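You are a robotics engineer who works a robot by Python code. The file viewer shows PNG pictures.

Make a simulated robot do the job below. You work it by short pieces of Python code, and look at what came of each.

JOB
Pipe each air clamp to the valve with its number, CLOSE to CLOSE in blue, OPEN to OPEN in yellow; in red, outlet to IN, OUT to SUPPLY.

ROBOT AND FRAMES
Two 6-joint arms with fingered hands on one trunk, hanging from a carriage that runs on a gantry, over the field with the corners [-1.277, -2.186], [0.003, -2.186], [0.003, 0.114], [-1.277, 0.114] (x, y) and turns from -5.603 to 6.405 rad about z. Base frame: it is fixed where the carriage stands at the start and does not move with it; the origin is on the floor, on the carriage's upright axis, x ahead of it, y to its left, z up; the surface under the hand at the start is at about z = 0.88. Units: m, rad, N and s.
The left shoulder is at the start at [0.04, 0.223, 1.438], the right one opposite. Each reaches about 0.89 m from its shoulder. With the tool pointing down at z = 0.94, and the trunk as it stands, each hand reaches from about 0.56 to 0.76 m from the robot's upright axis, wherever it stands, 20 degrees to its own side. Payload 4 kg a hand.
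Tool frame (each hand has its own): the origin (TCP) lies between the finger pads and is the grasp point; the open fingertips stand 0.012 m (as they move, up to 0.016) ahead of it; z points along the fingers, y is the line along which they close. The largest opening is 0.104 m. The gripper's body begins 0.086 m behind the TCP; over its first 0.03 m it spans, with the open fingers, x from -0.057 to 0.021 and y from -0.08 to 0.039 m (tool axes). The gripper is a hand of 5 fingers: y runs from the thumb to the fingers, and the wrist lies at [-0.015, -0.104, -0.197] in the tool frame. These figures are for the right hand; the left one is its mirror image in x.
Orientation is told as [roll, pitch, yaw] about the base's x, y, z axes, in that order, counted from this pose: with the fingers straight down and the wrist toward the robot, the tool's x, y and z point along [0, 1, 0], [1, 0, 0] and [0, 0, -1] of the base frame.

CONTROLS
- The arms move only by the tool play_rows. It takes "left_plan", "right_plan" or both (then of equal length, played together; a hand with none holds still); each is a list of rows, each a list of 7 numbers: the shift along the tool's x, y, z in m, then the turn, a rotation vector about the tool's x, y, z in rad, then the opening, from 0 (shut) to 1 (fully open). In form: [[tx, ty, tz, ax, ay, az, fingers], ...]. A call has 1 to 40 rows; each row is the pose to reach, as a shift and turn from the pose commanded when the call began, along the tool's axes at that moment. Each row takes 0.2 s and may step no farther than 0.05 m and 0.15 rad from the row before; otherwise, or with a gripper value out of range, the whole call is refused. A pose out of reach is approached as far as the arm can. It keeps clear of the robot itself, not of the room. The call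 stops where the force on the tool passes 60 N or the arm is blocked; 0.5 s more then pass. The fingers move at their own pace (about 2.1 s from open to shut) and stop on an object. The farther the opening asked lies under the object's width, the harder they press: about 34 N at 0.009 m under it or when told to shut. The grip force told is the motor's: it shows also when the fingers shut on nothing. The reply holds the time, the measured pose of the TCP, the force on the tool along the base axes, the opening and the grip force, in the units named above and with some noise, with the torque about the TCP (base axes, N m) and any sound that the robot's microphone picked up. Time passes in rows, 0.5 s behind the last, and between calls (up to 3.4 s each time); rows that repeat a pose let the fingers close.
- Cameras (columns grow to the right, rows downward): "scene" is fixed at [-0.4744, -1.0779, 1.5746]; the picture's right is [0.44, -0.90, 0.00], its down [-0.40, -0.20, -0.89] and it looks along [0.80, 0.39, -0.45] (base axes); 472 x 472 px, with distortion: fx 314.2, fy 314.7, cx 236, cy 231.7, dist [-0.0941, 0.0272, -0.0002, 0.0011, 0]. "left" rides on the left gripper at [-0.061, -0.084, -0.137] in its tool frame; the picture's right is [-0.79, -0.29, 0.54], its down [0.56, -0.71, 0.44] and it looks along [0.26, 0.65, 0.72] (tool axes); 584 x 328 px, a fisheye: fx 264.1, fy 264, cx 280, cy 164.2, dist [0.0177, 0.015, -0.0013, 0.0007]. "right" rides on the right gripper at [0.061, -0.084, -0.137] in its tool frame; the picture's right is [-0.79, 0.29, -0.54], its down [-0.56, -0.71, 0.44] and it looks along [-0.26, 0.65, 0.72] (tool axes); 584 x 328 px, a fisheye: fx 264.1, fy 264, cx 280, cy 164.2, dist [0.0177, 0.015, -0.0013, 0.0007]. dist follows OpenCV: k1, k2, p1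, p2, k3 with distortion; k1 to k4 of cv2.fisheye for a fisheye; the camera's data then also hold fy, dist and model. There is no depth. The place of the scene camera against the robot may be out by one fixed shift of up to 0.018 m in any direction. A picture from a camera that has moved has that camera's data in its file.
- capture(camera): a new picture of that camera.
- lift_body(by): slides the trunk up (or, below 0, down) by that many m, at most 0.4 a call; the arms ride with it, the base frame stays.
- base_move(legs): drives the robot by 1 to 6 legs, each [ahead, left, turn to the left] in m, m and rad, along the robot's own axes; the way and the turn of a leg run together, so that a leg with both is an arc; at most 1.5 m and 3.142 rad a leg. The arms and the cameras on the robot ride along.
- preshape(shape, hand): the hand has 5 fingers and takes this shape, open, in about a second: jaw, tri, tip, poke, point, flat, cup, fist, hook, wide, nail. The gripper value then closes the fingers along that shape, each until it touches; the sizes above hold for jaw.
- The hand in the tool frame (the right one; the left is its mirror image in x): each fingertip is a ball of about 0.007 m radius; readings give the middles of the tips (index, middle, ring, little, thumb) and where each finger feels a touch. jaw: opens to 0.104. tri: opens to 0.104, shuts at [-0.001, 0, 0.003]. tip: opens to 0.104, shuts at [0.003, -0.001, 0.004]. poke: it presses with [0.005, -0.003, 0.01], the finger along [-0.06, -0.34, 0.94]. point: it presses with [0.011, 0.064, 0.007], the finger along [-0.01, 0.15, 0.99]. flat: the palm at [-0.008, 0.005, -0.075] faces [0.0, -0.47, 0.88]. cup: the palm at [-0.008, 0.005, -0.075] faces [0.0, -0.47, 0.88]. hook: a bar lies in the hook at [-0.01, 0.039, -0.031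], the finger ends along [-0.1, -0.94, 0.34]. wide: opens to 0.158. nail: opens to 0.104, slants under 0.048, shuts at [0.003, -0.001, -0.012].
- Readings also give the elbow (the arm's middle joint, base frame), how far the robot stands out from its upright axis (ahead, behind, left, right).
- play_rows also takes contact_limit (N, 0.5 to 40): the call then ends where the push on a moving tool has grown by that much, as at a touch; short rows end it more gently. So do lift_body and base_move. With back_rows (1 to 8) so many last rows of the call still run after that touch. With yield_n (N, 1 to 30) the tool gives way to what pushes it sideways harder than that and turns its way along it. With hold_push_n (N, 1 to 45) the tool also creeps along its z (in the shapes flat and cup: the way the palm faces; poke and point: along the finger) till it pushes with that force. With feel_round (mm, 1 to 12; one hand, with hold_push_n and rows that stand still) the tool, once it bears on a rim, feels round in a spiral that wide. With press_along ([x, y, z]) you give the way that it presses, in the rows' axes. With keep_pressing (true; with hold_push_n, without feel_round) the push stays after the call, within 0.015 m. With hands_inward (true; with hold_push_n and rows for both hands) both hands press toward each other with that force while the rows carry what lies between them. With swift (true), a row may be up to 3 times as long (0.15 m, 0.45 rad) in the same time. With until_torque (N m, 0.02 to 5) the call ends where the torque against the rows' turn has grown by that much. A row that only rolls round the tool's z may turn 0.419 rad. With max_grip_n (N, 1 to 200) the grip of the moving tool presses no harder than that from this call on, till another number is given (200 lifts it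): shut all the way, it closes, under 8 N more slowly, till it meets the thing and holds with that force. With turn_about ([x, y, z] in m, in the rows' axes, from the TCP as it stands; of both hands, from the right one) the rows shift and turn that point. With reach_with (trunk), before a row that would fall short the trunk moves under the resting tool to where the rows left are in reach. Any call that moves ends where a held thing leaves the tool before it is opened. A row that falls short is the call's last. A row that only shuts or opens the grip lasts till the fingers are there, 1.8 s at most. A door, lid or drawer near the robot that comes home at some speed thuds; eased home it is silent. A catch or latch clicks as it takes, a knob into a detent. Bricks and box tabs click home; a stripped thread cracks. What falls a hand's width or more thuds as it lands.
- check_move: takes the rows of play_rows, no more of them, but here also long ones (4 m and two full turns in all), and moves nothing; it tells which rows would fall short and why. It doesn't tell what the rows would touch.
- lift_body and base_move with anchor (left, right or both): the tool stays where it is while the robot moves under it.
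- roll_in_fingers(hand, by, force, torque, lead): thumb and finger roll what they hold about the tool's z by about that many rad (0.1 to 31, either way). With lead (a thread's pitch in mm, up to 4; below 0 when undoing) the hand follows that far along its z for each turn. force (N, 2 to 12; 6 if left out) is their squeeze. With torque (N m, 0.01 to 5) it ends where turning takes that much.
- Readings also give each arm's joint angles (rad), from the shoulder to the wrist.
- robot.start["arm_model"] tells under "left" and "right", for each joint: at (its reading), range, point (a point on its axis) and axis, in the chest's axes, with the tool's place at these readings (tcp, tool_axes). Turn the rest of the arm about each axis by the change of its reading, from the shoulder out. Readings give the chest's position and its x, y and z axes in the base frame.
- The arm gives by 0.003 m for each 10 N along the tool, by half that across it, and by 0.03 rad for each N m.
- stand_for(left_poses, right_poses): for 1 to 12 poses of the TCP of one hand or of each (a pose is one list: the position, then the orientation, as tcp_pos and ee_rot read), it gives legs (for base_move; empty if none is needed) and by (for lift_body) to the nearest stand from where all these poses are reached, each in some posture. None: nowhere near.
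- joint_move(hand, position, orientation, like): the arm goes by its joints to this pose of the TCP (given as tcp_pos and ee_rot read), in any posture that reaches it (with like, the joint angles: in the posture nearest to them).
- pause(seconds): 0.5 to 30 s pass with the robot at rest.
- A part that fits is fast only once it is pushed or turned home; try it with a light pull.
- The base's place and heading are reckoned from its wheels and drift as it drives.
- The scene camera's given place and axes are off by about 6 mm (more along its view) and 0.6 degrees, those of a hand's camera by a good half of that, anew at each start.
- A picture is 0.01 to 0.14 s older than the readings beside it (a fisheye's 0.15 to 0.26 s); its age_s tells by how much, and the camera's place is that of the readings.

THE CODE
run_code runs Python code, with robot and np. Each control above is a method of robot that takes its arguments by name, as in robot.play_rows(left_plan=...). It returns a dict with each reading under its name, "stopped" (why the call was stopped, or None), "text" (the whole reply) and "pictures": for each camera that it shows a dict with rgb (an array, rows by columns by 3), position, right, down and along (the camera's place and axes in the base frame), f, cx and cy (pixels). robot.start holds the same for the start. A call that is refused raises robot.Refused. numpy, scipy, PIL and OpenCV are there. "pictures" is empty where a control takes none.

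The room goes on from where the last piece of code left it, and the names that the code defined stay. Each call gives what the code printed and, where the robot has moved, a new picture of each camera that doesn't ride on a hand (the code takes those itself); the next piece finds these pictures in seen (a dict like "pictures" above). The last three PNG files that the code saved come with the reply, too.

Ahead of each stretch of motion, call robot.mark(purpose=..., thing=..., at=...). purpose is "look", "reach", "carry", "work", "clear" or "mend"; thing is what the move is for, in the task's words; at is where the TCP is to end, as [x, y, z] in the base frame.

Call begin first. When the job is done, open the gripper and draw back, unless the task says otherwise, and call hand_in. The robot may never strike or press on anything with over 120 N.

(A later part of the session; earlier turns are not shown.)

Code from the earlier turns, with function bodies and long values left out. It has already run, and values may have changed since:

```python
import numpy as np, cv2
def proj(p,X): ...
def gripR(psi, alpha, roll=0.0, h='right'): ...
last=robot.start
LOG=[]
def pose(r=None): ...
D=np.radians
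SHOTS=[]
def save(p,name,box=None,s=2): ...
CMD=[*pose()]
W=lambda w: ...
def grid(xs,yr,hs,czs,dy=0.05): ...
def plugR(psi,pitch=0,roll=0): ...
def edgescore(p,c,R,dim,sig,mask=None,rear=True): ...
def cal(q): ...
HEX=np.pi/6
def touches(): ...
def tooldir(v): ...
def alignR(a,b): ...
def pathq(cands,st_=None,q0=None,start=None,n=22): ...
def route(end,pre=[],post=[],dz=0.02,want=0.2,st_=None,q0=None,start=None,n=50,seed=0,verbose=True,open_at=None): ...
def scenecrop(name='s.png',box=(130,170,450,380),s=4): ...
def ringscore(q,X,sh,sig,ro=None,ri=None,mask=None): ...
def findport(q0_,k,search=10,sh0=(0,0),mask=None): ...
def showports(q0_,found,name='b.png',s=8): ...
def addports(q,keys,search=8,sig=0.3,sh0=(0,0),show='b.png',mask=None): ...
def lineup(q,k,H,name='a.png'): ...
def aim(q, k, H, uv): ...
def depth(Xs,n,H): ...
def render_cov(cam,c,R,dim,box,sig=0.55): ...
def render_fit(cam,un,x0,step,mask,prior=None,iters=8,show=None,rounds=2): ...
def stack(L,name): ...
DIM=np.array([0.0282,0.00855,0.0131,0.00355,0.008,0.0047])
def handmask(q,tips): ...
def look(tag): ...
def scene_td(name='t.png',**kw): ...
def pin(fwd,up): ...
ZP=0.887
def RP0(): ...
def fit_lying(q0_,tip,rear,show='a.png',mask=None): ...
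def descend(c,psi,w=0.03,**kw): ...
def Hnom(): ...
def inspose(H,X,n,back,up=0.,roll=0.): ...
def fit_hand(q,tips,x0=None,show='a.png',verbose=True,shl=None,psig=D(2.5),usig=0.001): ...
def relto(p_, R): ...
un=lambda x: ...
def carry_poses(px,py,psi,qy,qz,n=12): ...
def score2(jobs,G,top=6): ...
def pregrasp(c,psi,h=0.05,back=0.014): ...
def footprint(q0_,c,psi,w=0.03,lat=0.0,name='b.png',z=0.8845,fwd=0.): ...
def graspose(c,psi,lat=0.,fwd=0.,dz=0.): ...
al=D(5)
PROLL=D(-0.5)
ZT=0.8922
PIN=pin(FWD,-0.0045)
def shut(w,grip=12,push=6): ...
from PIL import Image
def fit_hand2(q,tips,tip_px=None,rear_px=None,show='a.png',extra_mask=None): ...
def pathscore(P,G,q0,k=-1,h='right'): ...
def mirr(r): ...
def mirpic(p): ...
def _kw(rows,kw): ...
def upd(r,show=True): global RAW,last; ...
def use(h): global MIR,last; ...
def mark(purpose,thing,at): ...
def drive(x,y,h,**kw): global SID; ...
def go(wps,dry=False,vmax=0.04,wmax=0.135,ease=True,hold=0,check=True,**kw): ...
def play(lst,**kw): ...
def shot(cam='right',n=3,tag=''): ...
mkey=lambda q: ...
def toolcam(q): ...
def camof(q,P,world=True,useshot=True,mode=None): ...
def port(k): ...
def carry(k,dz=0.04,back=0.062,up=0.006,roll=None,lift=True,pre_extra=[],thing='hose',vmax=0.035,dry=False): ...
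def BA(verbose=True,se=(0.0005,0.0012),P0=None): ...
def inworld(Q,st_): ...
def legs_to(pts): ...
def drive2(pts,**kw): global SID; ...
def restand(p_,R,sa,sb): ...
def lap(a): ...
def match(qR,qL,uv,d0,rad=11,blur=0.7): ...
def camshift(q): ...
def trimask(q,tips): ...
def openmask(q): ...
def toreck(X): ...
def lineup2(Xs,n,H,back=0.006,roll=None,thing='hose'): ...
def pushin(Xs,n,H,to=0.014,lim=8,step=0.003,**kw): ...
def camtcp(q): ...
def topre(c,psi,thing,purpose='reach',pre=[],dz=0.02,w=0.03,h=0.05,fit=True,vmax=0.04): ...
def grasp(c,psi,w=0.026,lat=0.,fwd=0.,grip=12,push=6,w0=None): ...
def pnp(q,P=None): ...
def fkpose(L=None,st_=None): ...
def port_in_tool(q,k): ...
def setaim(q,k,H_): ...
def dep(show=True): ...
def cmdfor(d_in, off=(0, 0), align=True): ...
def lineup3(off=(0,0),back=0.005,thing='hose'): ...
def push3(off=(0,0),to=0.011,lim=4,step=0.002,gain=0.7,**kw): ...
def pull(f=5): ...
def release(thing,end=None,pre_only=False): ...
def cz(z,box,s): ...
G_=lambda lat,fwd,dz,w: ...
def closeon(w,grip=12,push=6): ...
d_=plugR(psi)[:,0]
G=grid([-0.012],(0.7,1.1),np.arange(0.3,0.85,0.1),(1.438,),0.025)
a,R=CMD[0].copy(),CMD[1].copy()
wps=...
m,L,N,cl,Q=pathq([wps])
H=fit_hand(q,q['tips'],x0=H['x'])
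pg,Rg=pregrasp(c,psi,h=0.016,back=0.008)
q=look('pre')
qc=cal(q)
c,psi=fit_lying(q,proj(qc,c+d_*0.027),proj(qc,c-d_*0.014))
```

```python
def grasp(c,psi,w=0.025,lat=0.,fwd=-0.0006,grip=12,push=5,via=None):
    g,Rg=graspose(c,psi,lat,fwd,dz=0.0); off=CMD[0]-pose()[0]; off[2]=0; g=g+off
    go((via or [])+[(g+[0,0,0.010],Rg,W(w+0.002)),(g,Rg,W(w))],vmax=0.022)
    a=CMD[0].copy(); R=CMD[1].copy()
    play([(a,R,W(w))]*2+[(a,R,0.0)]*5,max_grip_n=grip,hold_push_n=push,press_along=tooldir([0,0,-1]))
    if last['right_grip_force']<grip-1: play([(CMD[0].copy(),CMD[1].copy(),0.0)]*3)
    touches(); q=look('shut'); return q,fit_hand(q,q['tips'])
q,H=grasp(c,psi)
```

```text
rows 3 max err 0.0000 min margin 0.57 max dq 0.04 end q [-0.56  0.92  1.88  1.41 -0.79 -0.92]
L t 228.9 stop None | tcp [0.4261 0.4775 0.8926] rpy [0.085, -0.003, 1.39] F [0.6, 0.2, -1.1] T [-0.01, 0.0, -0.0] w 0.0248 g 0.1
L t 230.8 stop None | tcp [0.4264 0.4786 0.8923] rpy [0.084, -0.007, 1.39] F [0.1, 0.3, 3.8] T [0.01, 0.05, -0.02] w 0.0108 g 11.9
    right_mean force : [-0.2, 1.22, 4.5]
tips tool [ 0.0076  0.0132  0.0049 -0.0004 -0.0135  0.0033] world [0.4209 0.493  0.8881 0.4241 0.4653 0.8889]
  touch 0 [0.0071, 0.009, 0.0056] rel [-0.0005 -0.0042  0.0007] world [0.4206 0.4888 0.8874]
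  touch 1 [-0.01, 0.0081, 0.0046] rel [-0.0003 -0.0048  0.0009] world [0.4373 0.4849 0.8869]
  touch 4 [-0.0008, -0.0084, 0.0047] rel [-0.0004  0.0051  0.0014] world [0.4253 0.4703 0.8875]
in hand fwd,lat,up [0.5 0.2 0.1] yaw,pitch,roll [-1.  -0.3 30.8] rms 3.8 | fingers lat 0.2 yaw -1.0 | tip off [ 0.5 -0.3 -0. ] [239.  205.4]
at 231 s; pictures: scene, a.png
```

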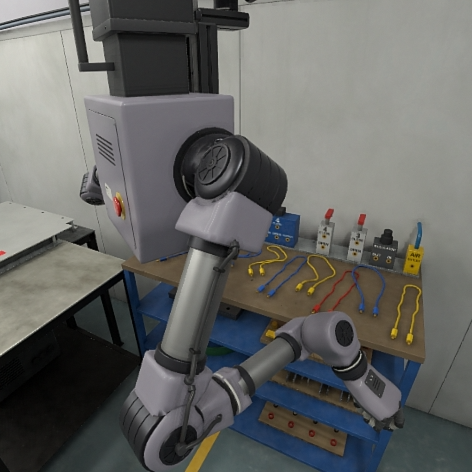

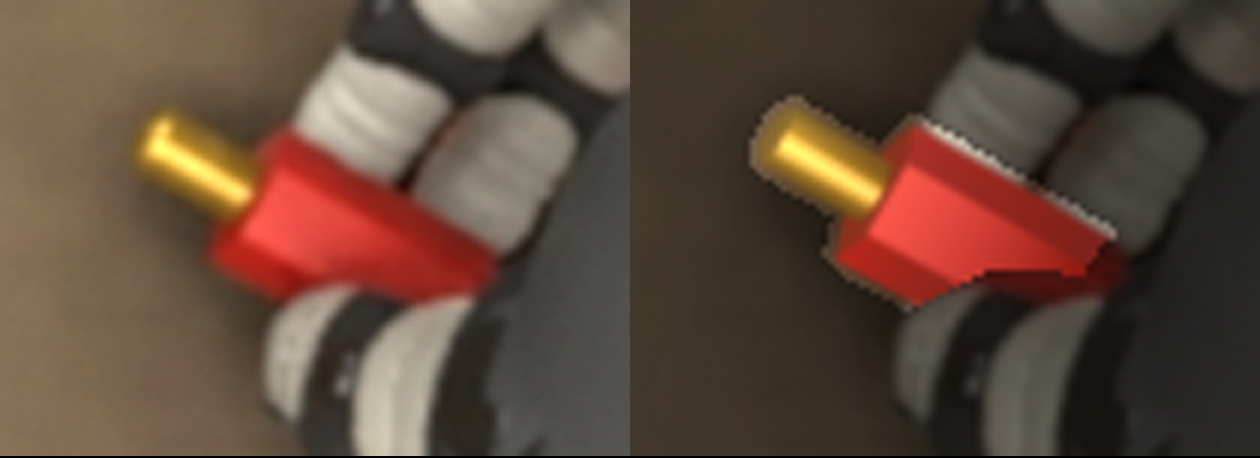

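```python
a,R=CMD[0].copy(),CMD[1].copy()
wps=[(a+[-0.002,0,0.009],R,0.0),(np.array([0.385,0.50,0.914]),gripR(D(160),al,PROLL),0.0),(np.array([0.375,0.57,0.922]),gripR(D(140),al,PROLL),0.0),(np.array([0.39,0.63,0.928]),gripR(D(120),al,PROLL),0.0)]
mark('carry','first red hose',[0.69,0.731,0.93])
go(wps,vmax=0.02,hold=1); touches()
q=look('drag'); save(q,'r2.png'); H=fit_hand(q,q['tips'],x0=H['x'])
```

```text
rows 12 max err 0.0000 min margin 0.30 max dq 0.19 end q [-0.48 -0.04  2.17  0.06 -1.04 -0.02]
L t 232.7 stop stopped in row 8 (left hand): the held thing left the tool; the commanded pose is now the measured one | tcp [0.3782 0.5335 0.9194] rpy [0.096, -0.008, 1.024] F [0.9, 0.3, 0.5] T [0.01, 0.0, -0.01] w 0.0016 g 0.1
    stopped in row 8 (left hand) : the held thing left the tool; the commanded pose is now the measured one
tips tool [ 0.0063  0.0058  0.0047 -0.     -0.0084  0.0039] world [0.3755 0.542  0.9154 0.3735 0.5265 0.9155]
in hand fwd,lat,up [-1.3  0.4  0. ] yaw,pitch,roll [-0.6  0.1 14.4] rms 3.8 | fingers lat 0.4 yaw 13.5 | tip off [-1.3  0.1  0.1] [241.1 207.3]
at 233 s; pictures: scene, r2.png, a.png
```

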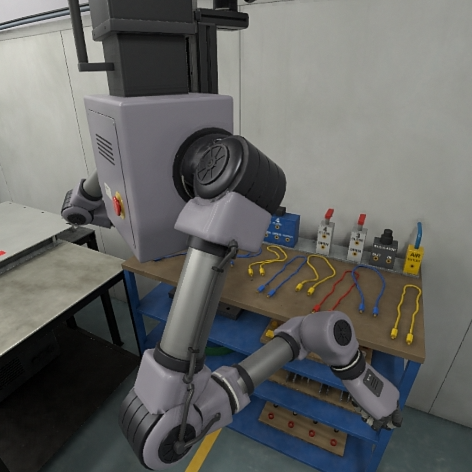

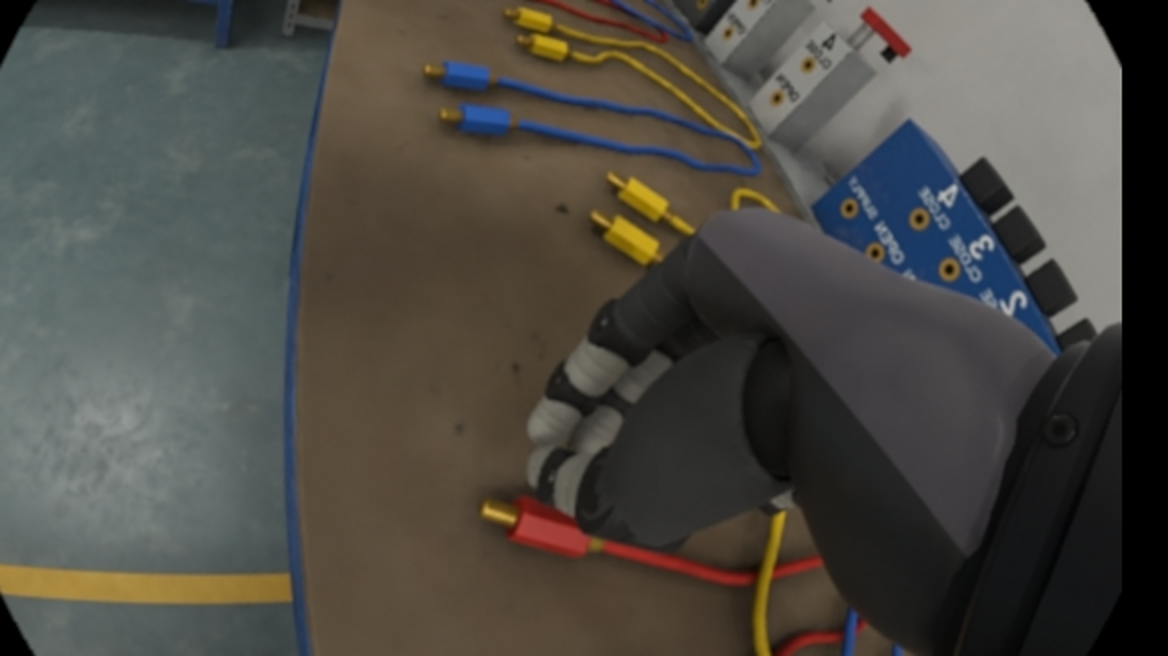

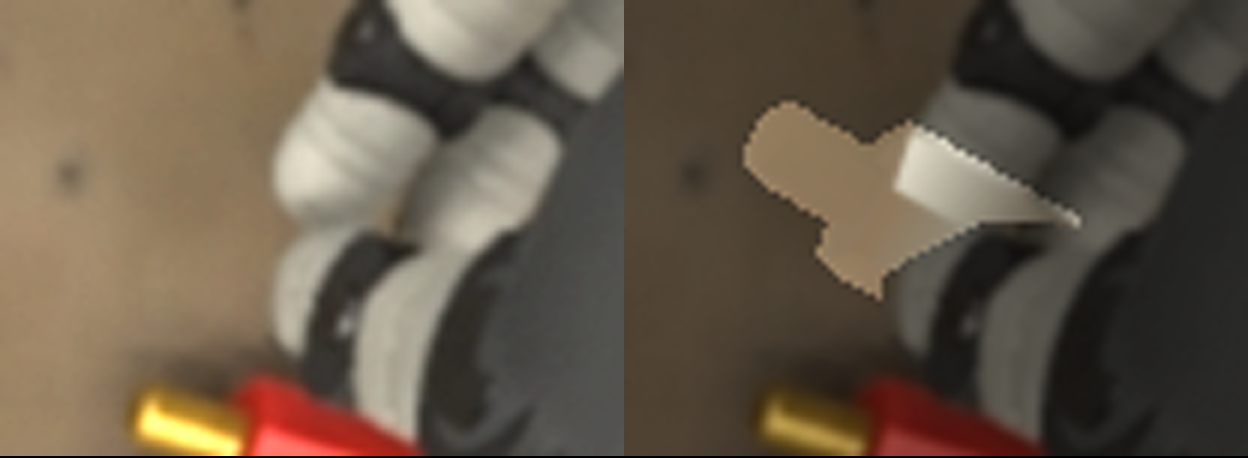

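```python
c,psi=fit_lying(q,(242,254),(293,270),mask=trimask(q,q['tips'])*0+1,show='b.png')
def graspose(c,psi,lat=0.,fwd=0.,dz=0.,roll=None):
    roll=GROLL if roll is None else roll
    Rg=gripR(psi,al,roll); g=np.r_[c[:2],ZP]-Rg@PIN+plugR(psi)@np.array([fwd,lat,0]); g[2]=ZT+dz+0.015*max(0,roll); return g,Rg
GROLL=D(3)
pg,Rg=pregrasp(c,psi,h=0.02,back=0.008); Rg=gripR(psi,al,GROLL)
mark('mend','first red hose',graspose(c,psi)[0])
go([(pg,Rg,W(0.03))],vmax=0.02,hold=2)
q=look('pre'); save(q,'r2.png'); qc=cal(q); d_=plugR(psi)[:,0]
c,psi=fit_lying(q,proj(qc,c+d_*0.027),proj(qc,c-d_*0.014))
```

```text
lying [0.3852 0.5131] dz -0.1 psi,pitch,roll [156.6  -0.1  31.8] rms 6.2
rows 5 max err 0.0000 min margin 0.35 max dq 0.06 end q [-0.66  0.8   2.1   0.93 -0.77 -0.38]
L t 234.4 stop None | tcp [0.3925 0.5111 0.911 ] rpy [0.089, 0.052, 1.168] F [-0.1, 0.5, 0.4] T [-0.0, -0.03, 0.01] w 0.0278 g 0.1
    right_mean force : [-0.13, 0.17, -0.08]
lying [0.3901 0.5127] dz 0.1 psi,pitch,roll [161.   -1.4  -1.9] rms 8.5
at 234 s; pictures: scene, b.png, r2.png, a.png
```

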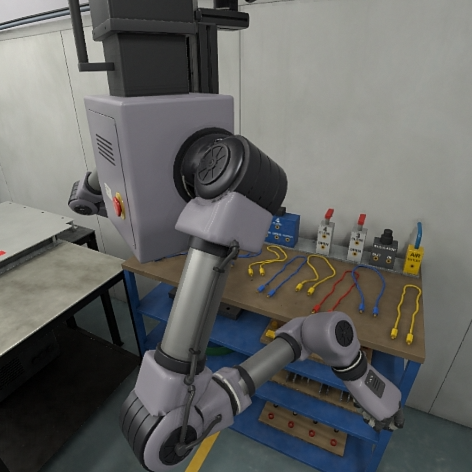

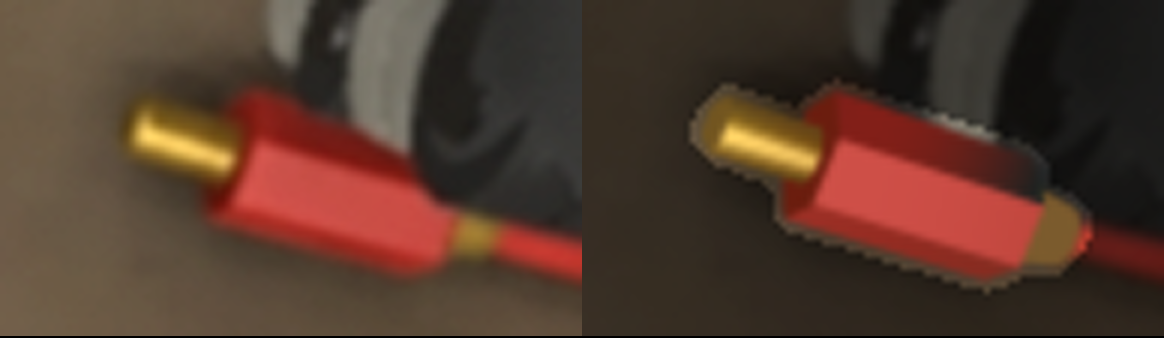

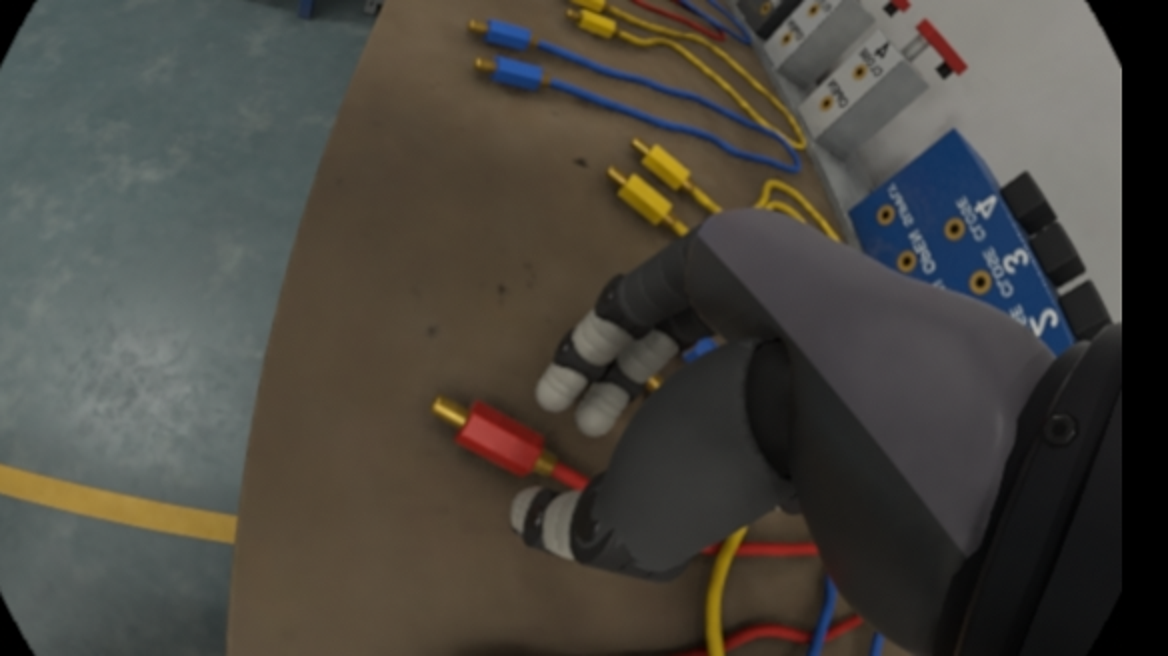

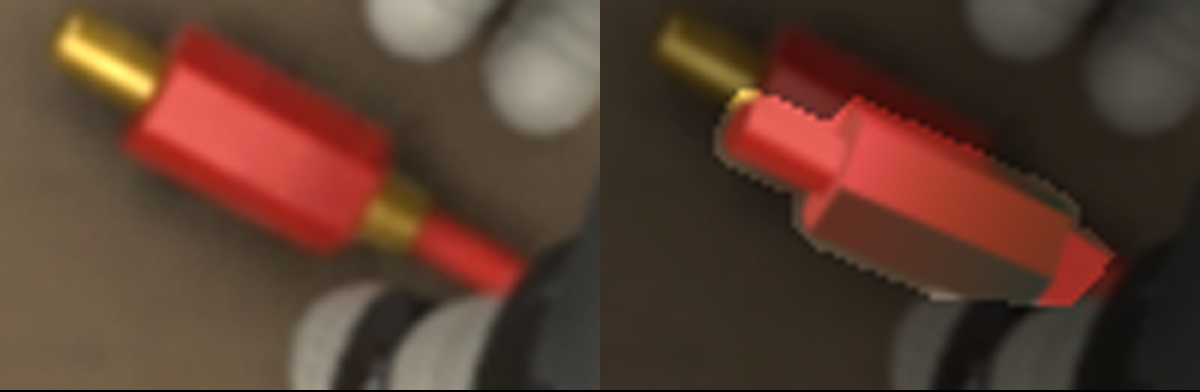

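```python
def find_lying(q,c,psi,rng=0.012,show='a.png'):
    qc=cal(q); m=openmask(q); best=[]
    for dp in (-0.17,0,0.17):
        B=plugR(psi+dp)
        for f_ in np.arange(-rng,rng+1e-6,0.002):
            for l_ in np.arange(-rng,rng+1e-6,0.002):
                cc=np.r_[c[:2],ZP]+B@[f_,l_,0]; best.append((edgescore(qc,cc,plugR(psi+dp,0,HEX),DIM,1.0,m),cc,psi+dp))
    s,cc,ps=max(best,key=lambda t:t[0]); d=plugR(ps)[:,0]
    return fit_lying(q,proj(qc,cc+d*0.027),proj(qc,cc-d*0.014),show=show)
c,psi=find_lying(q,np.array([0.3852,0.5131,ZP]),D(156.6),show='b.png')
```

```text
lying [0.3796 0.521 ] dz 0.0 psi,pitch,roll [157.4   0.1  30.2] rms 3.7
at 234 s; pictures: b.png
```

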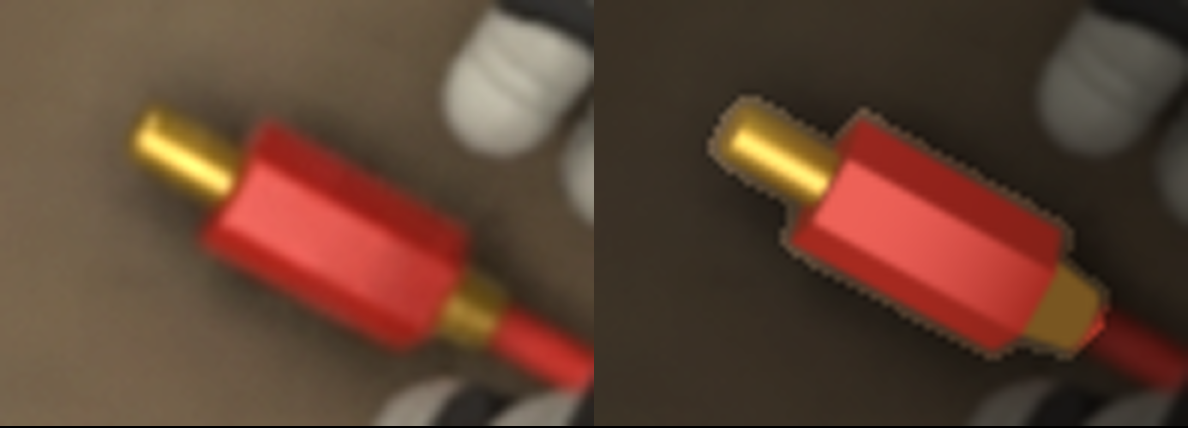

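```python
q,H=grasp(c,psi,w=0.024,push=10,lat=0.0008)
```

```text
rows 3 max err 0.0000 min margin 0.41 max dq 0.06 end q [-0.63  0.69  2.07  0.9  -0.83 -0.47]
L t 235.4 stop None | tcp [0.3809 0.52   0.8922] rpy [0.086, 0.047, 1.184] F [-1.3, 0.9, 2.3] T [0.06, -0.08, 0.02] w 0.0241 g 0.0
L t 237.7 stop None | tcp [0.3834 0.5218 0.8915] rpy [0.085, 0.043, 1.182] F [0.5, 1.6, 9.4] T [0.09, -0.01, -0.0] w 0.0121 g 12.1
    right_mean force : [0.08, 2.51, 8.54]
tips tool [ 0.0069  0.0147  0.0039  0.0003 -0.0119  0.004 ] world [0.3822 0.538  0.8876 0.3782 0.5109 0.8881]
  touch 0 [0.0046, 0.0135, 0.0074] rel [-0.0023 -0.0012  0.0035] world [0.3836 0.536  0.8839]
  touch 1 [-0.0106, 0.0099, 0.005] rel [-0.0007 -0.0043  0.0018] world [0.3964 0.5269 0.8852]
  touch 4 [0.0002, -0.0077, 0.0054] rel [-0.0001  0.0042  0.0014] world [0.3798 0.5147 0.8865]
in hand fwd,lat,up [ 1.  -1.3 -0.2] yaw,pitch,roll [-3.2  1.  26.4] rms 3.5 | fingers lat -1.3 yaw -1.7 | tip off [ 1.  -2.8  0.2] [239.9 201.9]
at 238 s; pictures: scene, a.png
```

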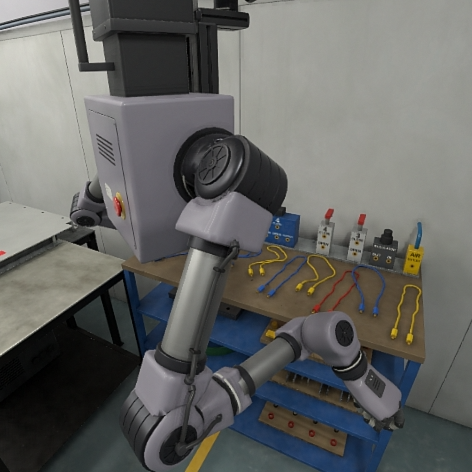

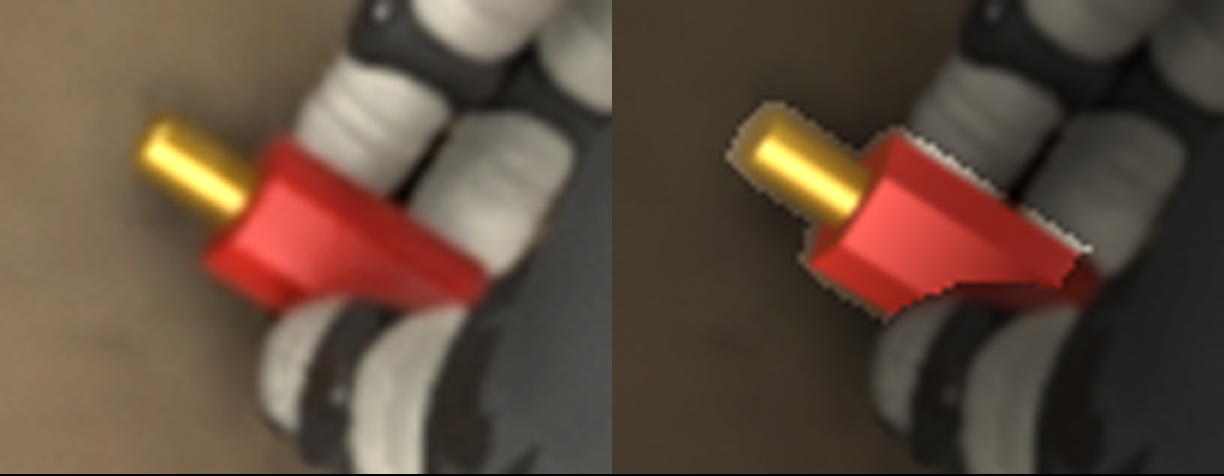

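```python
a,R=CMD[0].copy(),CMD[1].copy()
zs=a[2]+0.0065
wps=[(a+[0,0,0.006],R,0.0),(np.array([0.365,0.56,zs]),gripR(D(145),al,GROLL),0.0),(np.array([0.362,0.60,zs]),gripR(D(135),al,GROLL),0.0)]
mark('carry','first red hose',[0.69,0.731,0.93])
go(wps,vmax=0.012,hold=1); touches()
q=look('drag'); save(q,'r2.png'); H=fit_hand(q,q['tips'],x0=H['x'])
```

```text
rows 10 max err 0.0000 min margin 0.36 max dq 0.09 end q [-0.55  0.14  2.15  0.32 -1.03 -0.21]
L t 240.0 stop None | tcp [0.3608 0.5989 0.894 ] rpy [0.084, 0.058, 0.785] F [0.6, -0.1, 0.2] T [-0.02, 0.0, 0.01] w 0.0111 g 11.8
tips tool [ 0.0066  0.0141  0.0038 -0.0006 -0.012   0.003 ] world [0.3658 0.6136 0.89   0.3524 0.5901 0.8917]
  touch 0 [0.0065, 0.0093, 0.0056] rel [-0.0001 -0.0048  0.0018] world [0.3623 0.6102 0.8884]
  touch 1 [-0.0095, 0.0087, 0.0049] rel [ 0.0004 -0.0055  0.0017] world [0.3731 0.5984 0.8878]
  touch 4 [-0.0014, -0.0075, 0.0054] rel [-0.0008  0.0045  0.0024] world [0.3559 0.5927 0.8889]
in hand fwd,lat,up [ 0.8 -0.4 -0.6] yaw,pitch,roll [-1.1 -0.2 25.7] rms 3.5 | fingers lat -1.1 yaw 0.4 | tip off [ 0.8 -0.9 -0.6] [238.6 204.9]
at 240 s; pictures: scene, r2.png, a.png
```

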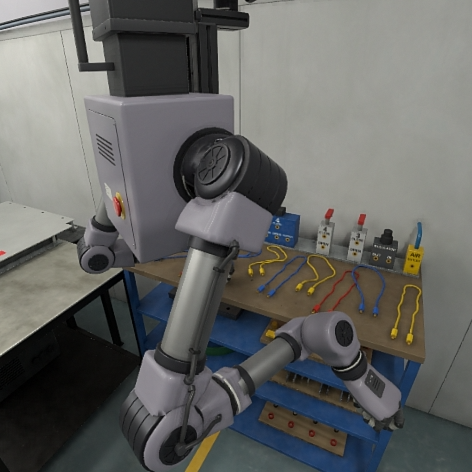

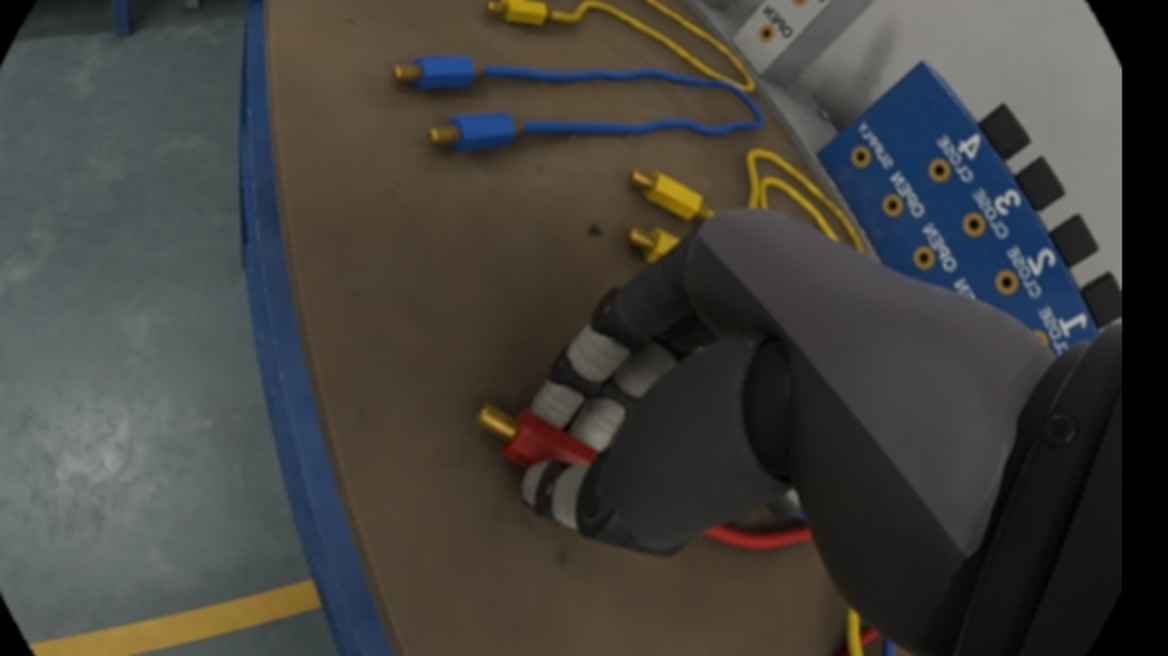

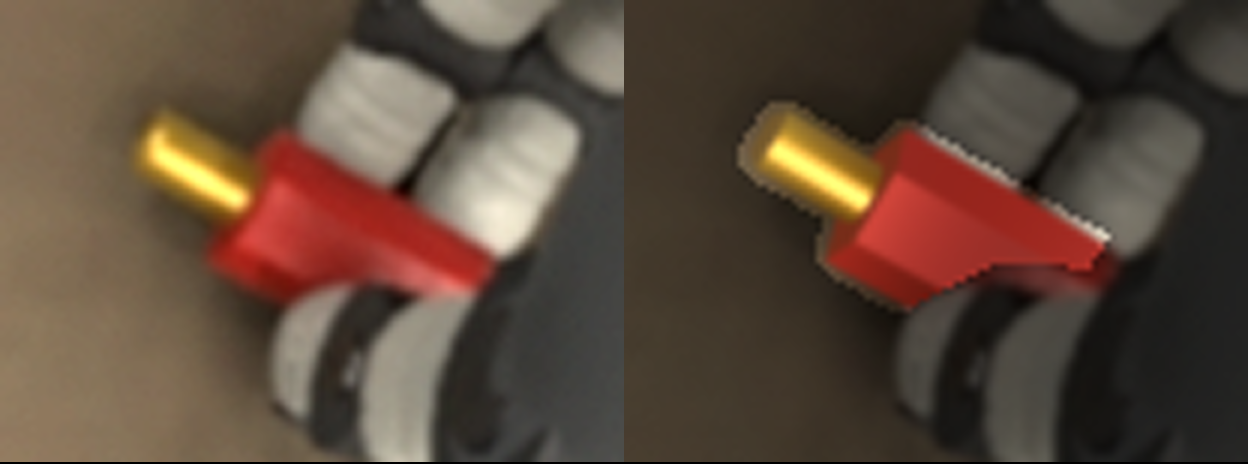

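```python
zs=CMD[0][2]
for end,hd in (((0.34,0.70),125),((0.33,0.76),125),((0.33,0.76),145),((0.32,0.80),145),((0.32,0.80),160),((0.34,0.72),150)):
    wps=[(np.array([(0.362+end[0])/2,(0.6+end[1])/2,zs]),gripR(D((135+hd)/2),al,GROLL),0.0),(np.array([*end,zs]),gripR(D(hd),al,GROLL),0.0)]
    m,L,N,cl,Q=pathq([wps]); print(end,hd,np.round(m[0,::3],2),np.round(Q[0],2))
G=grid([-0.012],(0.75,1.05),np.arange(0.3,0.85,0.1),(1.438,),0.025)
m=score2([(0.34,0.72,D(130),0.731,0.925)],G)
```

```text
(0.34, 0.7) 125 [0.37 0.35 0.35 0.19 0.19 0.08 0.08 0.02] [-0.45 -0.38  2.06 -0.09 -1.04 -0.3 ]
(0.33, 0.76) 125 [ 0.37  0.32  0.32  0.14 -0.13 -0.39 -0.39 -0.52] [-0.39 -0.4   1.97 -0.25 -0.99 -0.37]
(0.33, 0.76) 145 [ 0.37  0.36  0.36  0.21  0.08 -0.12 -0.12 -0.23] [-0.33 -0.4   1.99 -0.   -1.19 -0.66]
(0.32, 0.8) 145 [ 0.37  0.35  0.2   0.06  0.06 -0.24 -0.46 -0.56] [-0.3  -0.4   1.93 -0.12 -1.15 -0.7 ]
(0.32, 0.8) 160 [ 0.37  0.37  0.24  0.12  0.12  0.01 -0.27 -0.36] [-0.24 -0.4   1.91  0.02 -1.31 -0.88]
(0.34, 0.72) 150 [0.37 0.38 0.38 0.26 0.26 0.17 0.17 0.12] [-0.35 -0.28  2.05  0.17 -1.26 -0.67]
[-0.012  0.925  0.4    1.438] 0.2 [0.23 0.26 0.2 ]
[-0.012  0.9    0.4    1.438] 0.18 [0.2  0.23 0.18]
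[-0.012  0.875  0.5    1.438] 0.18 [0.18 0.21 0.27]
[-0.012  0.9    0.5    1.438] 0.18 [0.18 0.24 0.29]
[-0.012  0.75   0.6    1.438] 0.17 [0.17 0.23 0.21]
[-0.012  0.85   0.6    1.438] 0.17 [0.17 0.2  0.34]
at 240 s; pictures: none, as the robot has not moved
```

```python
GROLL=D(1)
a,R=CMD[0].copy(),gripR(D(135),al,GROLL); a=a+[0,0,-0.001]
play([(a,R,W(0.022))]*4+[(a,R,0.0)]*5,max_grip_n=9,hold_push_n=2.5,press_along=tooldir([0,0,-1])); touches()
if last['right_grip_force']<8.3: play([(CMD[0].copy(),CMD[1].copy(),0.0)]*3); touches()
q=look('shut'); H=fit_hand(q,q['tips'])
```

```text
L t 242.6 stop None | tcp [0.3606 0.5979 0.8942] rpy [0.084, 0.03, 0.786] F [-0.1, -0.2, 3.2] T [-0.02, 0.02, -0.01] w 0.0094 g 4.4
    right_mean force : [-0.27, -0.15, 1.51]
tips tool [ 0.0067  0.0121  0.0043 -0.0009 -0.0133  0.0034] world [0.3641 0.6114 0.8901 0.3516 0.588  0.8911]
  touch 0 [0.006, 0.0085, 0.0058] rel [-0.0007 -0.0036  0.0015] world [0.3619 0.6084 0.8887]
  touch 1 [-0.0109, 0.0101, 0.0068] rel [-0.0009 -0.0053  0.0026] world [0.3749 0.5976 0.8862]
  touch 4 [0.0005, -0.0081, 0.0056] rel [0.0014 0.0052 0.0022] world [0.3541 0.5927 0.8889]
L t 243.3 stop None | tcp [0.3606 0.5979 0.8942] rpy [0.085, 0.029, 0.786] F [-1.0, 0.4, 3.5] T [0.02, -0.03, 0.02] w 0.0095 g 4.8
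    right_mean force : [-0.64, -0.17, 2.82]
tips tool [ 0.0067  0.0121  0.0043 -0.0009 -0.0133  0.0034] world [0.3641 0.6114 0.8901 0.3516 0.588  0.8911]
  touch 0 [0.0058, 0.0077, 0.0068] rel [-0.0009 -0.0044  0.0025] world [0.3614 0.6077 0.8877]
  touch 1 [-0.0107, 0.0104, 0.0061] rel [-0.0007 -0.005   0.0019] world [0.375  0.5979 0.8869]
  touch 4 [-0.0012, -0.008, 0.0059] rel [-0.0003  0.0053  0.0025] world [0.3553 0.5916 0.8885]
in hand fwd,lat,up [-2.3  0.4 -0.5] yaw,pitch,roll [ 2.2 -1.1 29.4] rms 3.6 | fingers lat -0.2 yaw 11.3 | tip off [-2.3  1.5 -1.1] [241.1 210.4]
at 243 s; pictures: scene, a.png
```

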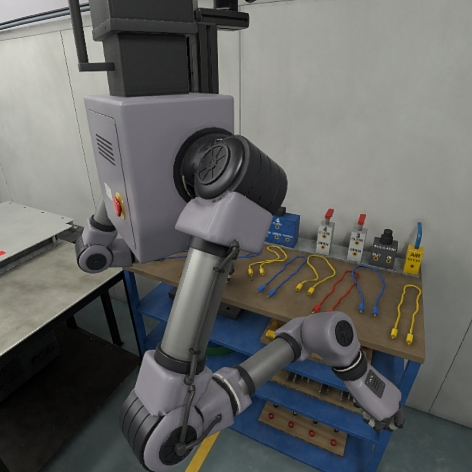

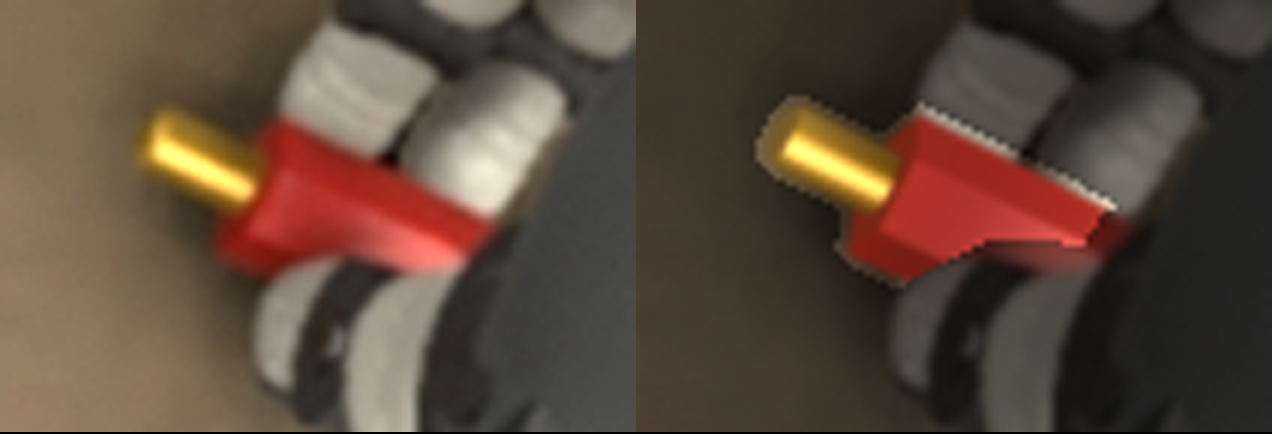

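```python
for L in LOG:
    if L['time']<93 and 'right_shape' in L and L['right_tcp_pos'][2]<1.0:
        t=np.array(L['right_fingertips']); tc_=L.get('right_touch') or [None]*5
        print(L['time'],L['right_shape'],L['right_tcp_pos'],L['right_ee_rot'],'F',L['right_ft_force'],'w',L['right_width'],'g',L['right_grip_force'],[(i,np.round((np.array(u)-t[i])*1000,1).tolist()) for i,u in enumerate(tc_) if u],str(L['stopped'])[24:60])
ids=[z['id'] for z in SHOTS[5:33] if z['cam']!='scene']
ims=[cv2.putText(np.clip(cz(SHOTS[i],(195,140,335,260),2)*1.4,0,255).astype(np.uint8),str(i)+SHOTS[i]['tag'],(3,16),0,0.55,(255,255,255),2) for i in ids]
while len(ims)%6: ims.append(ims[0]*0)
Image.fromarray(np.vstack([np.hstack(ims[i:i+6]) for i in range(0,len(ims),6)])).save('a.png')
```

```text
2.4 jaw [0.5013, -0.3014, 0.9809] [0.001, -0.001, 0.704] F [0.6, 0.5, 0.3] w 0.1037 g 0.1 [] 
3.3 tri [0.5011, -0.3016, 0.9808] [0.001, -0.001, 0.704] F [0.0, 0.1, 0.6] w 0.1038 g 0.0 [] 
6.8 tri [0.459, -0.3559, 0.9438] [0.383, -0.109, 2.046] F [-0.8, 0.5, 0.4] w 0.0338 g 0.0 [] 
10.2 tri [0.4333, -0.3697, 0.8954] [0.385, -0.105, 2.063] F [-0.4, -0.3, 0.2] w 0.0327 g 0.0 [(4, [-5.8, -2.3, 8.2])]  hand): the force on the tool change
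11.2 tri [0.4328, -0.3639, 0.8958] [0.383, -0.057, 2.063] F [-1.6, 1.1, 4.3] w 0.0158 g 0.0 [(1, [-4.2, -3.4, 6.4])] 
12.9 tri [0.4346, -0.3651, 0.8971] [0.385, -0.052, 2.065] F [0.0, 1.4, 6.7] w 0.0069 g 33.7 [(0, [-0.9, -2.1, 2.0]), (1, [0.0, -2.3, 3.9]), (4, [-0.5, 1.3, 3.3])] 
14.0 tri [0.4341, -0.3667, 0.9118] [0.384, -0.048, 2.063] F [0.8, -0.5, 0.1] w 0.0069 g 24.3 [(0, [-4.4, 0.3, 6.6]), (1, [0.4, -4.2, 2.6]), (4, [-4.7, 0.0, 5.6])] 
16.6 tri [0.4368, -0.3648, 0.9431] [0.384, -0.048, 2.063] F [-0.6, -1.0, -0.5] w 0.0299 g 0.1 [] 
17.5 tip [0.4369, -0.3647, 0.943] [0.383, -0.051, 2.063] F [0.1, -0.2, -1.0] w 0.094 g 0.1 [] 
21.6 tip [0.4353, -0.365, 0.89] [0.386, 0.076, 2.026] F [-0.6, 0.4, 0.1] w 0.027 g 7.9 [(0, [-1.5, -3.6, 2.5]), (4, [-1.1, 6.2, 2.7])]  hand): the force on the tool change
23.0 tip [0.4372, -0.3654, 0.8924] [0.383, 0.078, 2.018] F [2.1, -0.2, 5.5] w 0.016 g 5.4 [(0, [-1.1, -3.0, 1.9]), (4, [-0.4, 4.3, 0.6])] 
24.4 tip [0.4355, -0.3671, 0.909] [0.385, 0.079, 2.015] F [0.0, 1.0, 0.3] w 0.0035 g 0.0 [] hand): the held thing left the tool;
25.3 tip [0.4363, -0.3654, 0.9293] [0.385, 0.079, 2.015] F [0.5, 0.8, -0.4] w 0.0187 g 0.0 [] 
26.2 nail [0.4365, -0.3656, 0.9291] [0.385, 0.079, 2.015] F [0.2, -0.1, 0.2] w 0.0996 g 0.0 [] 
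28.1 nail [0.4365, -0.3656, 0.9291] [0.385, 0.079, 2.015] F [-0.1, -1.1, 0.6] w 0.0295 g 0.1 [] 
31.3 nail [0.4281, -0.3621, 0.8766] [0.44, 0.084, 1.935] F [-1.4, 0.5, 2.0] w 0.0299 g 0.1 []  hand): the force on the tool change
33.6 nail [0.4283, -0.3621, 0.8768] [0.442, 0.086, 1.935] F [-0.2, 0.3, 2.9] w 0.0111 g 9.9 [(0, [-1.9, -3.3, 0.3]), (4, [0.1, 4.0, 1.6])] 
35.6 nail [0.4287, -0.3628, 0.9095] [0.442, 0.086, 1.935] F [0.7, 0.0, 0.3] w 0.0094 g 9.8 [(0, [-1.3, -5.2, 2.2]), (4, [0.9, 6.4, 1.5])] 
36.6 nail [0.4298, -0.3628, 0.9138] [0.444, 0.086, 1.934] F [-0.8, 0.1, -0.8] w 0.0077 g 10.0 [(0, [-1.7, -3.6, 3.6]), (4, [1.0, 5.8, 3.1])] 
38.2 nail [0.3886, -0.3797, 0.879] [0.449, 0.087, 1.891] F [-0.7, 1.0, 3.4] w 0.0081 g 17.1 [(0, [-0.9, -4.1, 4.5]), (4, [2.0, 4.5, 4.0])] 
40.7 nail [0.3887, -0.3796, 0.8792] [0.449, 0.087, 1.891] F [-0.5, -0.5, 0.6] w 0.0262 g 0.0 [] 
41.8 nail [0.3909, -0.3805, 0.876] [0.445, 0.087, 1.889] F [0.2, 0.5, 2.2] w 0.0263 g 0.0 [(1, [2.8, 5.9, 22.7])] hand): the force on the tool changed
43.3 nail [0.3945, -0.3755, 0.8752] [0.405, 0.076, 1.87] F [0.0, 0.6, 1.1] w 0.0264 g 0.1 [(0, [-4.4, -3.9, 7.3])] hand): the force on the tool changed
45.0 nail [0.395, -0.3767, 0.8748] [0.406, 0.076, 1.871] F [-1.1, -0.3, 5.5] w 0.0132 g 14.7 [(0, [-1.2, -4.0, -1.0]), (4, [-2.7, 5.8, 3.9])] 
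47.1 nail [0.3953, -0.3754, 0.9182] [0.406, 0.074, 1.869] F [0.7, 0.0, 0.5] w 0.0075 g 10.9 [(0, [-0.9, -3.9, -1.7]), (4, [0.5, 4.5, 1.0])] 
53.6 nail [0.6252, -0.2478, 0.9337] [0.415, 0.078, -1.867] F [0.4, 0.1, 0.4] w 0.0051 g 11.0 [(0, [-1.3, -3.1, 0.6]), (4, [2.2, 5.2, 0.9])] 
55.0 nail [0.6724, -0.2497, 0.9139] [0.435, 0.093, -1.903] F [0.9, -0.1, 0.1] w 0.0051 g 10.8 [(0, [-0.9, -3.3, 0.6]), (4, [1.7, 6.2, 0.8])] 
56.9 nail [0.6852, -0.248, 0.9147] [0.435, 0.093, -1.903] F [-2.1, -0.5, -0.4] w 0.0057 g 21.5 [(0, [-0.9, -2.7, 0.2]), (4, [2.3, 5.4, 1.4])] hand): the force on the tool changed
71.3 nail [0.693, -0.2449, 0.9112] [0.508, 0.122, -1.847] F [-3.8, 0.6, -0.3] w 0.0037 g 25.2 [(0, [-2.6, -1.6, 0.6]), (4, [2.3, 3.3, -1.3])] hand): it sank and bears again, or i
73.5 nail [0.6661, -0.246, 0.9166] [0.507, 0.121, -1.845] F [1.0, 0.3, -0.2] w 0.005 g 4.0 [(0, [-2.0, -3.9, 0.2]), (4, [1.8, 4.3, 0.3])] 
75.6 nail [0.6462, -0.2496, 0.917] [0.125, 0.149, -1.909] F [-1.0, 0.7, -0.3] w 0.0049 g 5.2 [(0, [-2.1, -4.3, 0.1]), (4, [3.0, 6.2, -0.3])] 
77.2 nail [0.6311, -0.2514, 0.8794] [0.17, 0.049, -1.828] F [0.4, 0.6, 0.2] w 0.005 g 5.4 [(0, [-2.0, -3.6, 0.4]), (4, [2.9, 6.2, -0.6])] 
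79.7 nail [0.616, -0.2499, 0.9469] [0.178, -0.038, -1.572] F [0.1, 0.5, -0.3] w 0.0519 g 0.1 [] 
80.7 tri [0.616, -0.2499, 0.9466] [0.175, -0.037, -1.573] F [1.1, -0.7, -0.4] w 0.0965 g 0.0 [] 
85.0 tri [0.5496, -0.181, 0.9388] [0.175, -0.032, 0.174] F [0.4, 0.4, 0.5] w 0.0335 g 0.0 [] 
87.8 tri [0.5457, -0.1845, 0.8931] [0.171, -0.031, 0.382] F [0.1, 0.0, 1.3] w 0.0299 g 0.1 [(1, [-4.2, -1.7, 7.3])]  hand): the force on the tool change
89.5 tri [0.5487, -0.1844, 0.892] [0.175, -0.037, 0.383] F [0.1, 0.2, 3.5] w 0.0103 g 20.3 [(0, [-0.4, -4.8, 1.4]), (1, [-0.2, -4.8, 4.2]), (4, [0.7, 5.9, -1.7])]
at 243 s; pictures: a.png
```

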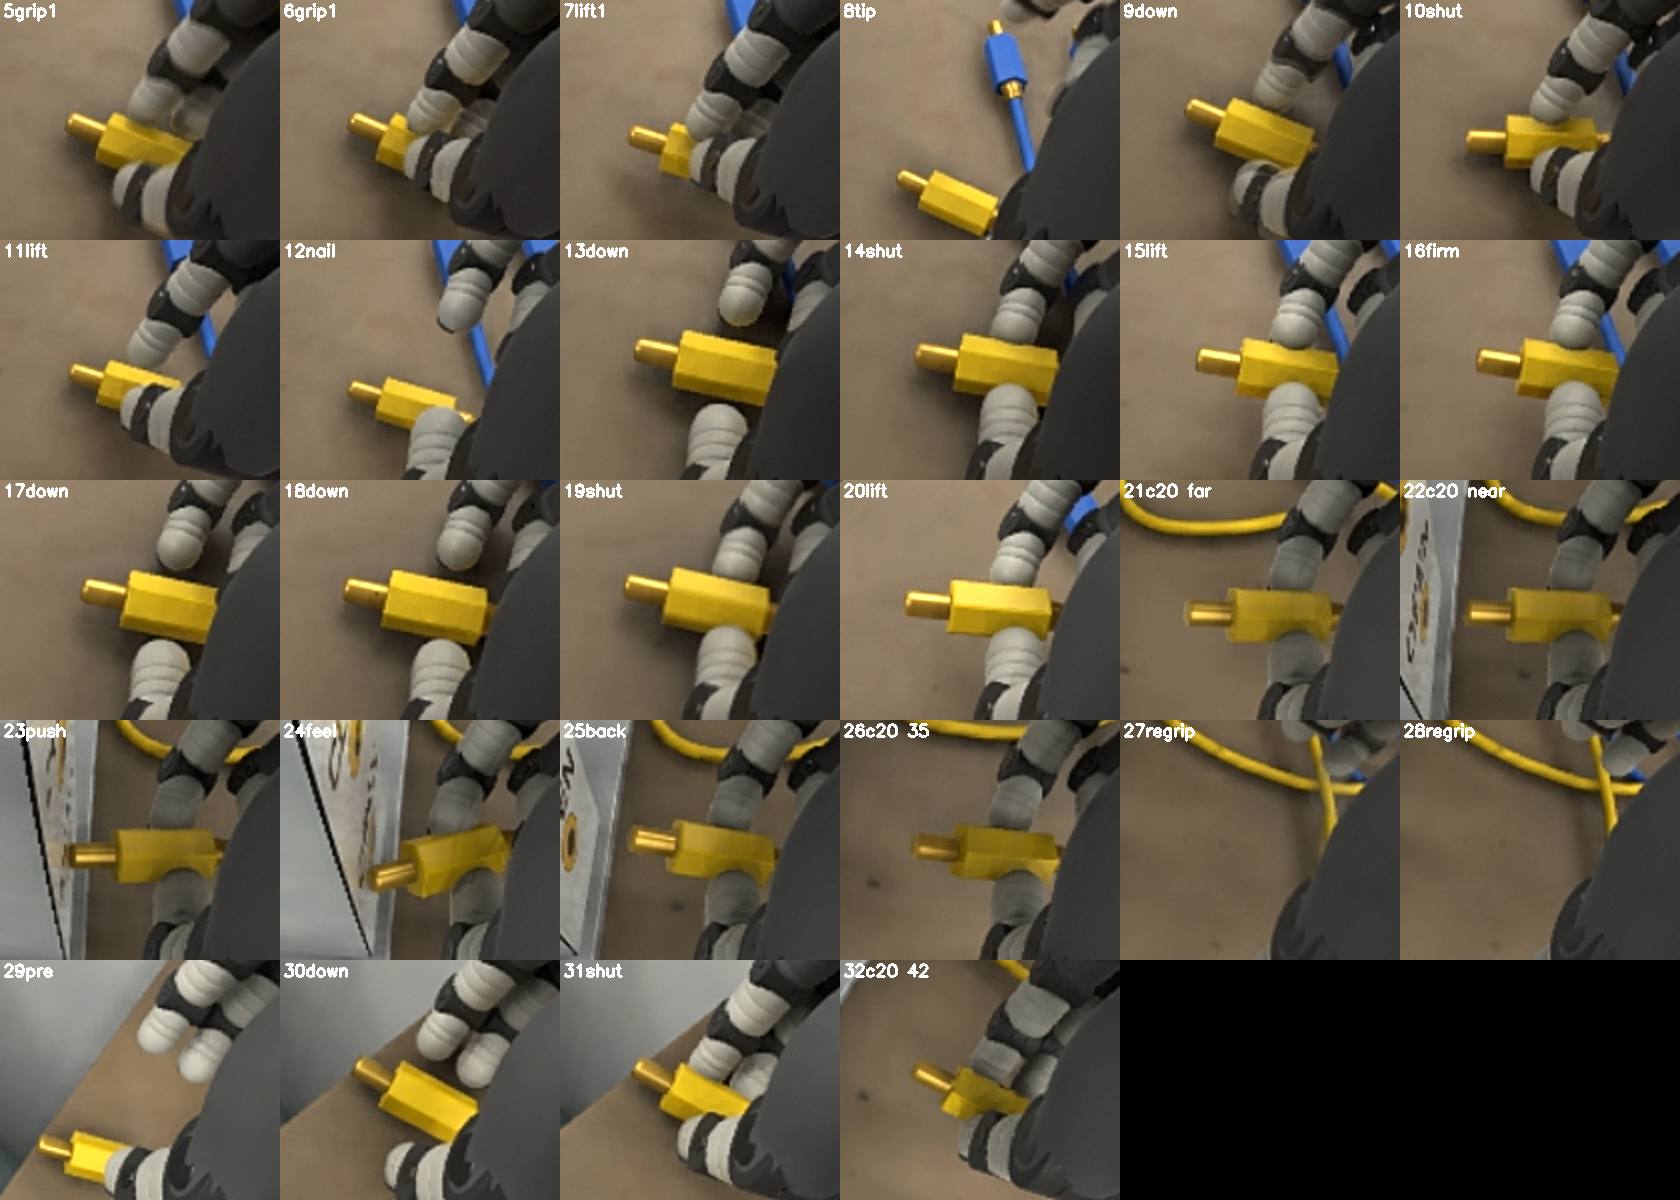

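```python
GROLL=D(0.5)
d_=plugR(D(137))[:,0]; a=CMD[0].copy()-d_*0.0035; R=gripR(D(137),al,GROLL)
play([(a,R,W(0.027))]*3)
q=look('open'); c0=pose()[0]+pose()[1]@PIN
c,psi=find_lying(q,c0,D(137),rng=0.008,show='b.png'); print(np.round(plugR(psi).T@(c-c0)*1000,1))
```

```text
L t 244.4 stop None | tcp [0.3637 0.5958 0.8913] rpy [0.085, 0.007, 0.817] F [-0.8, -0.3, 1.2] T [-0.0, 0.02, 0.01] w 0.0275 g 0.1
    right_mean force : [-0.37, 0.31, 1.49]
lying [0.363  0.5951] dz -0.0 psi,pitch,roll [139.   -0.5  29.5] rms 5.3
[-1.9  1.1  0.2]
at 244 s; pictures: scene, b.png
```

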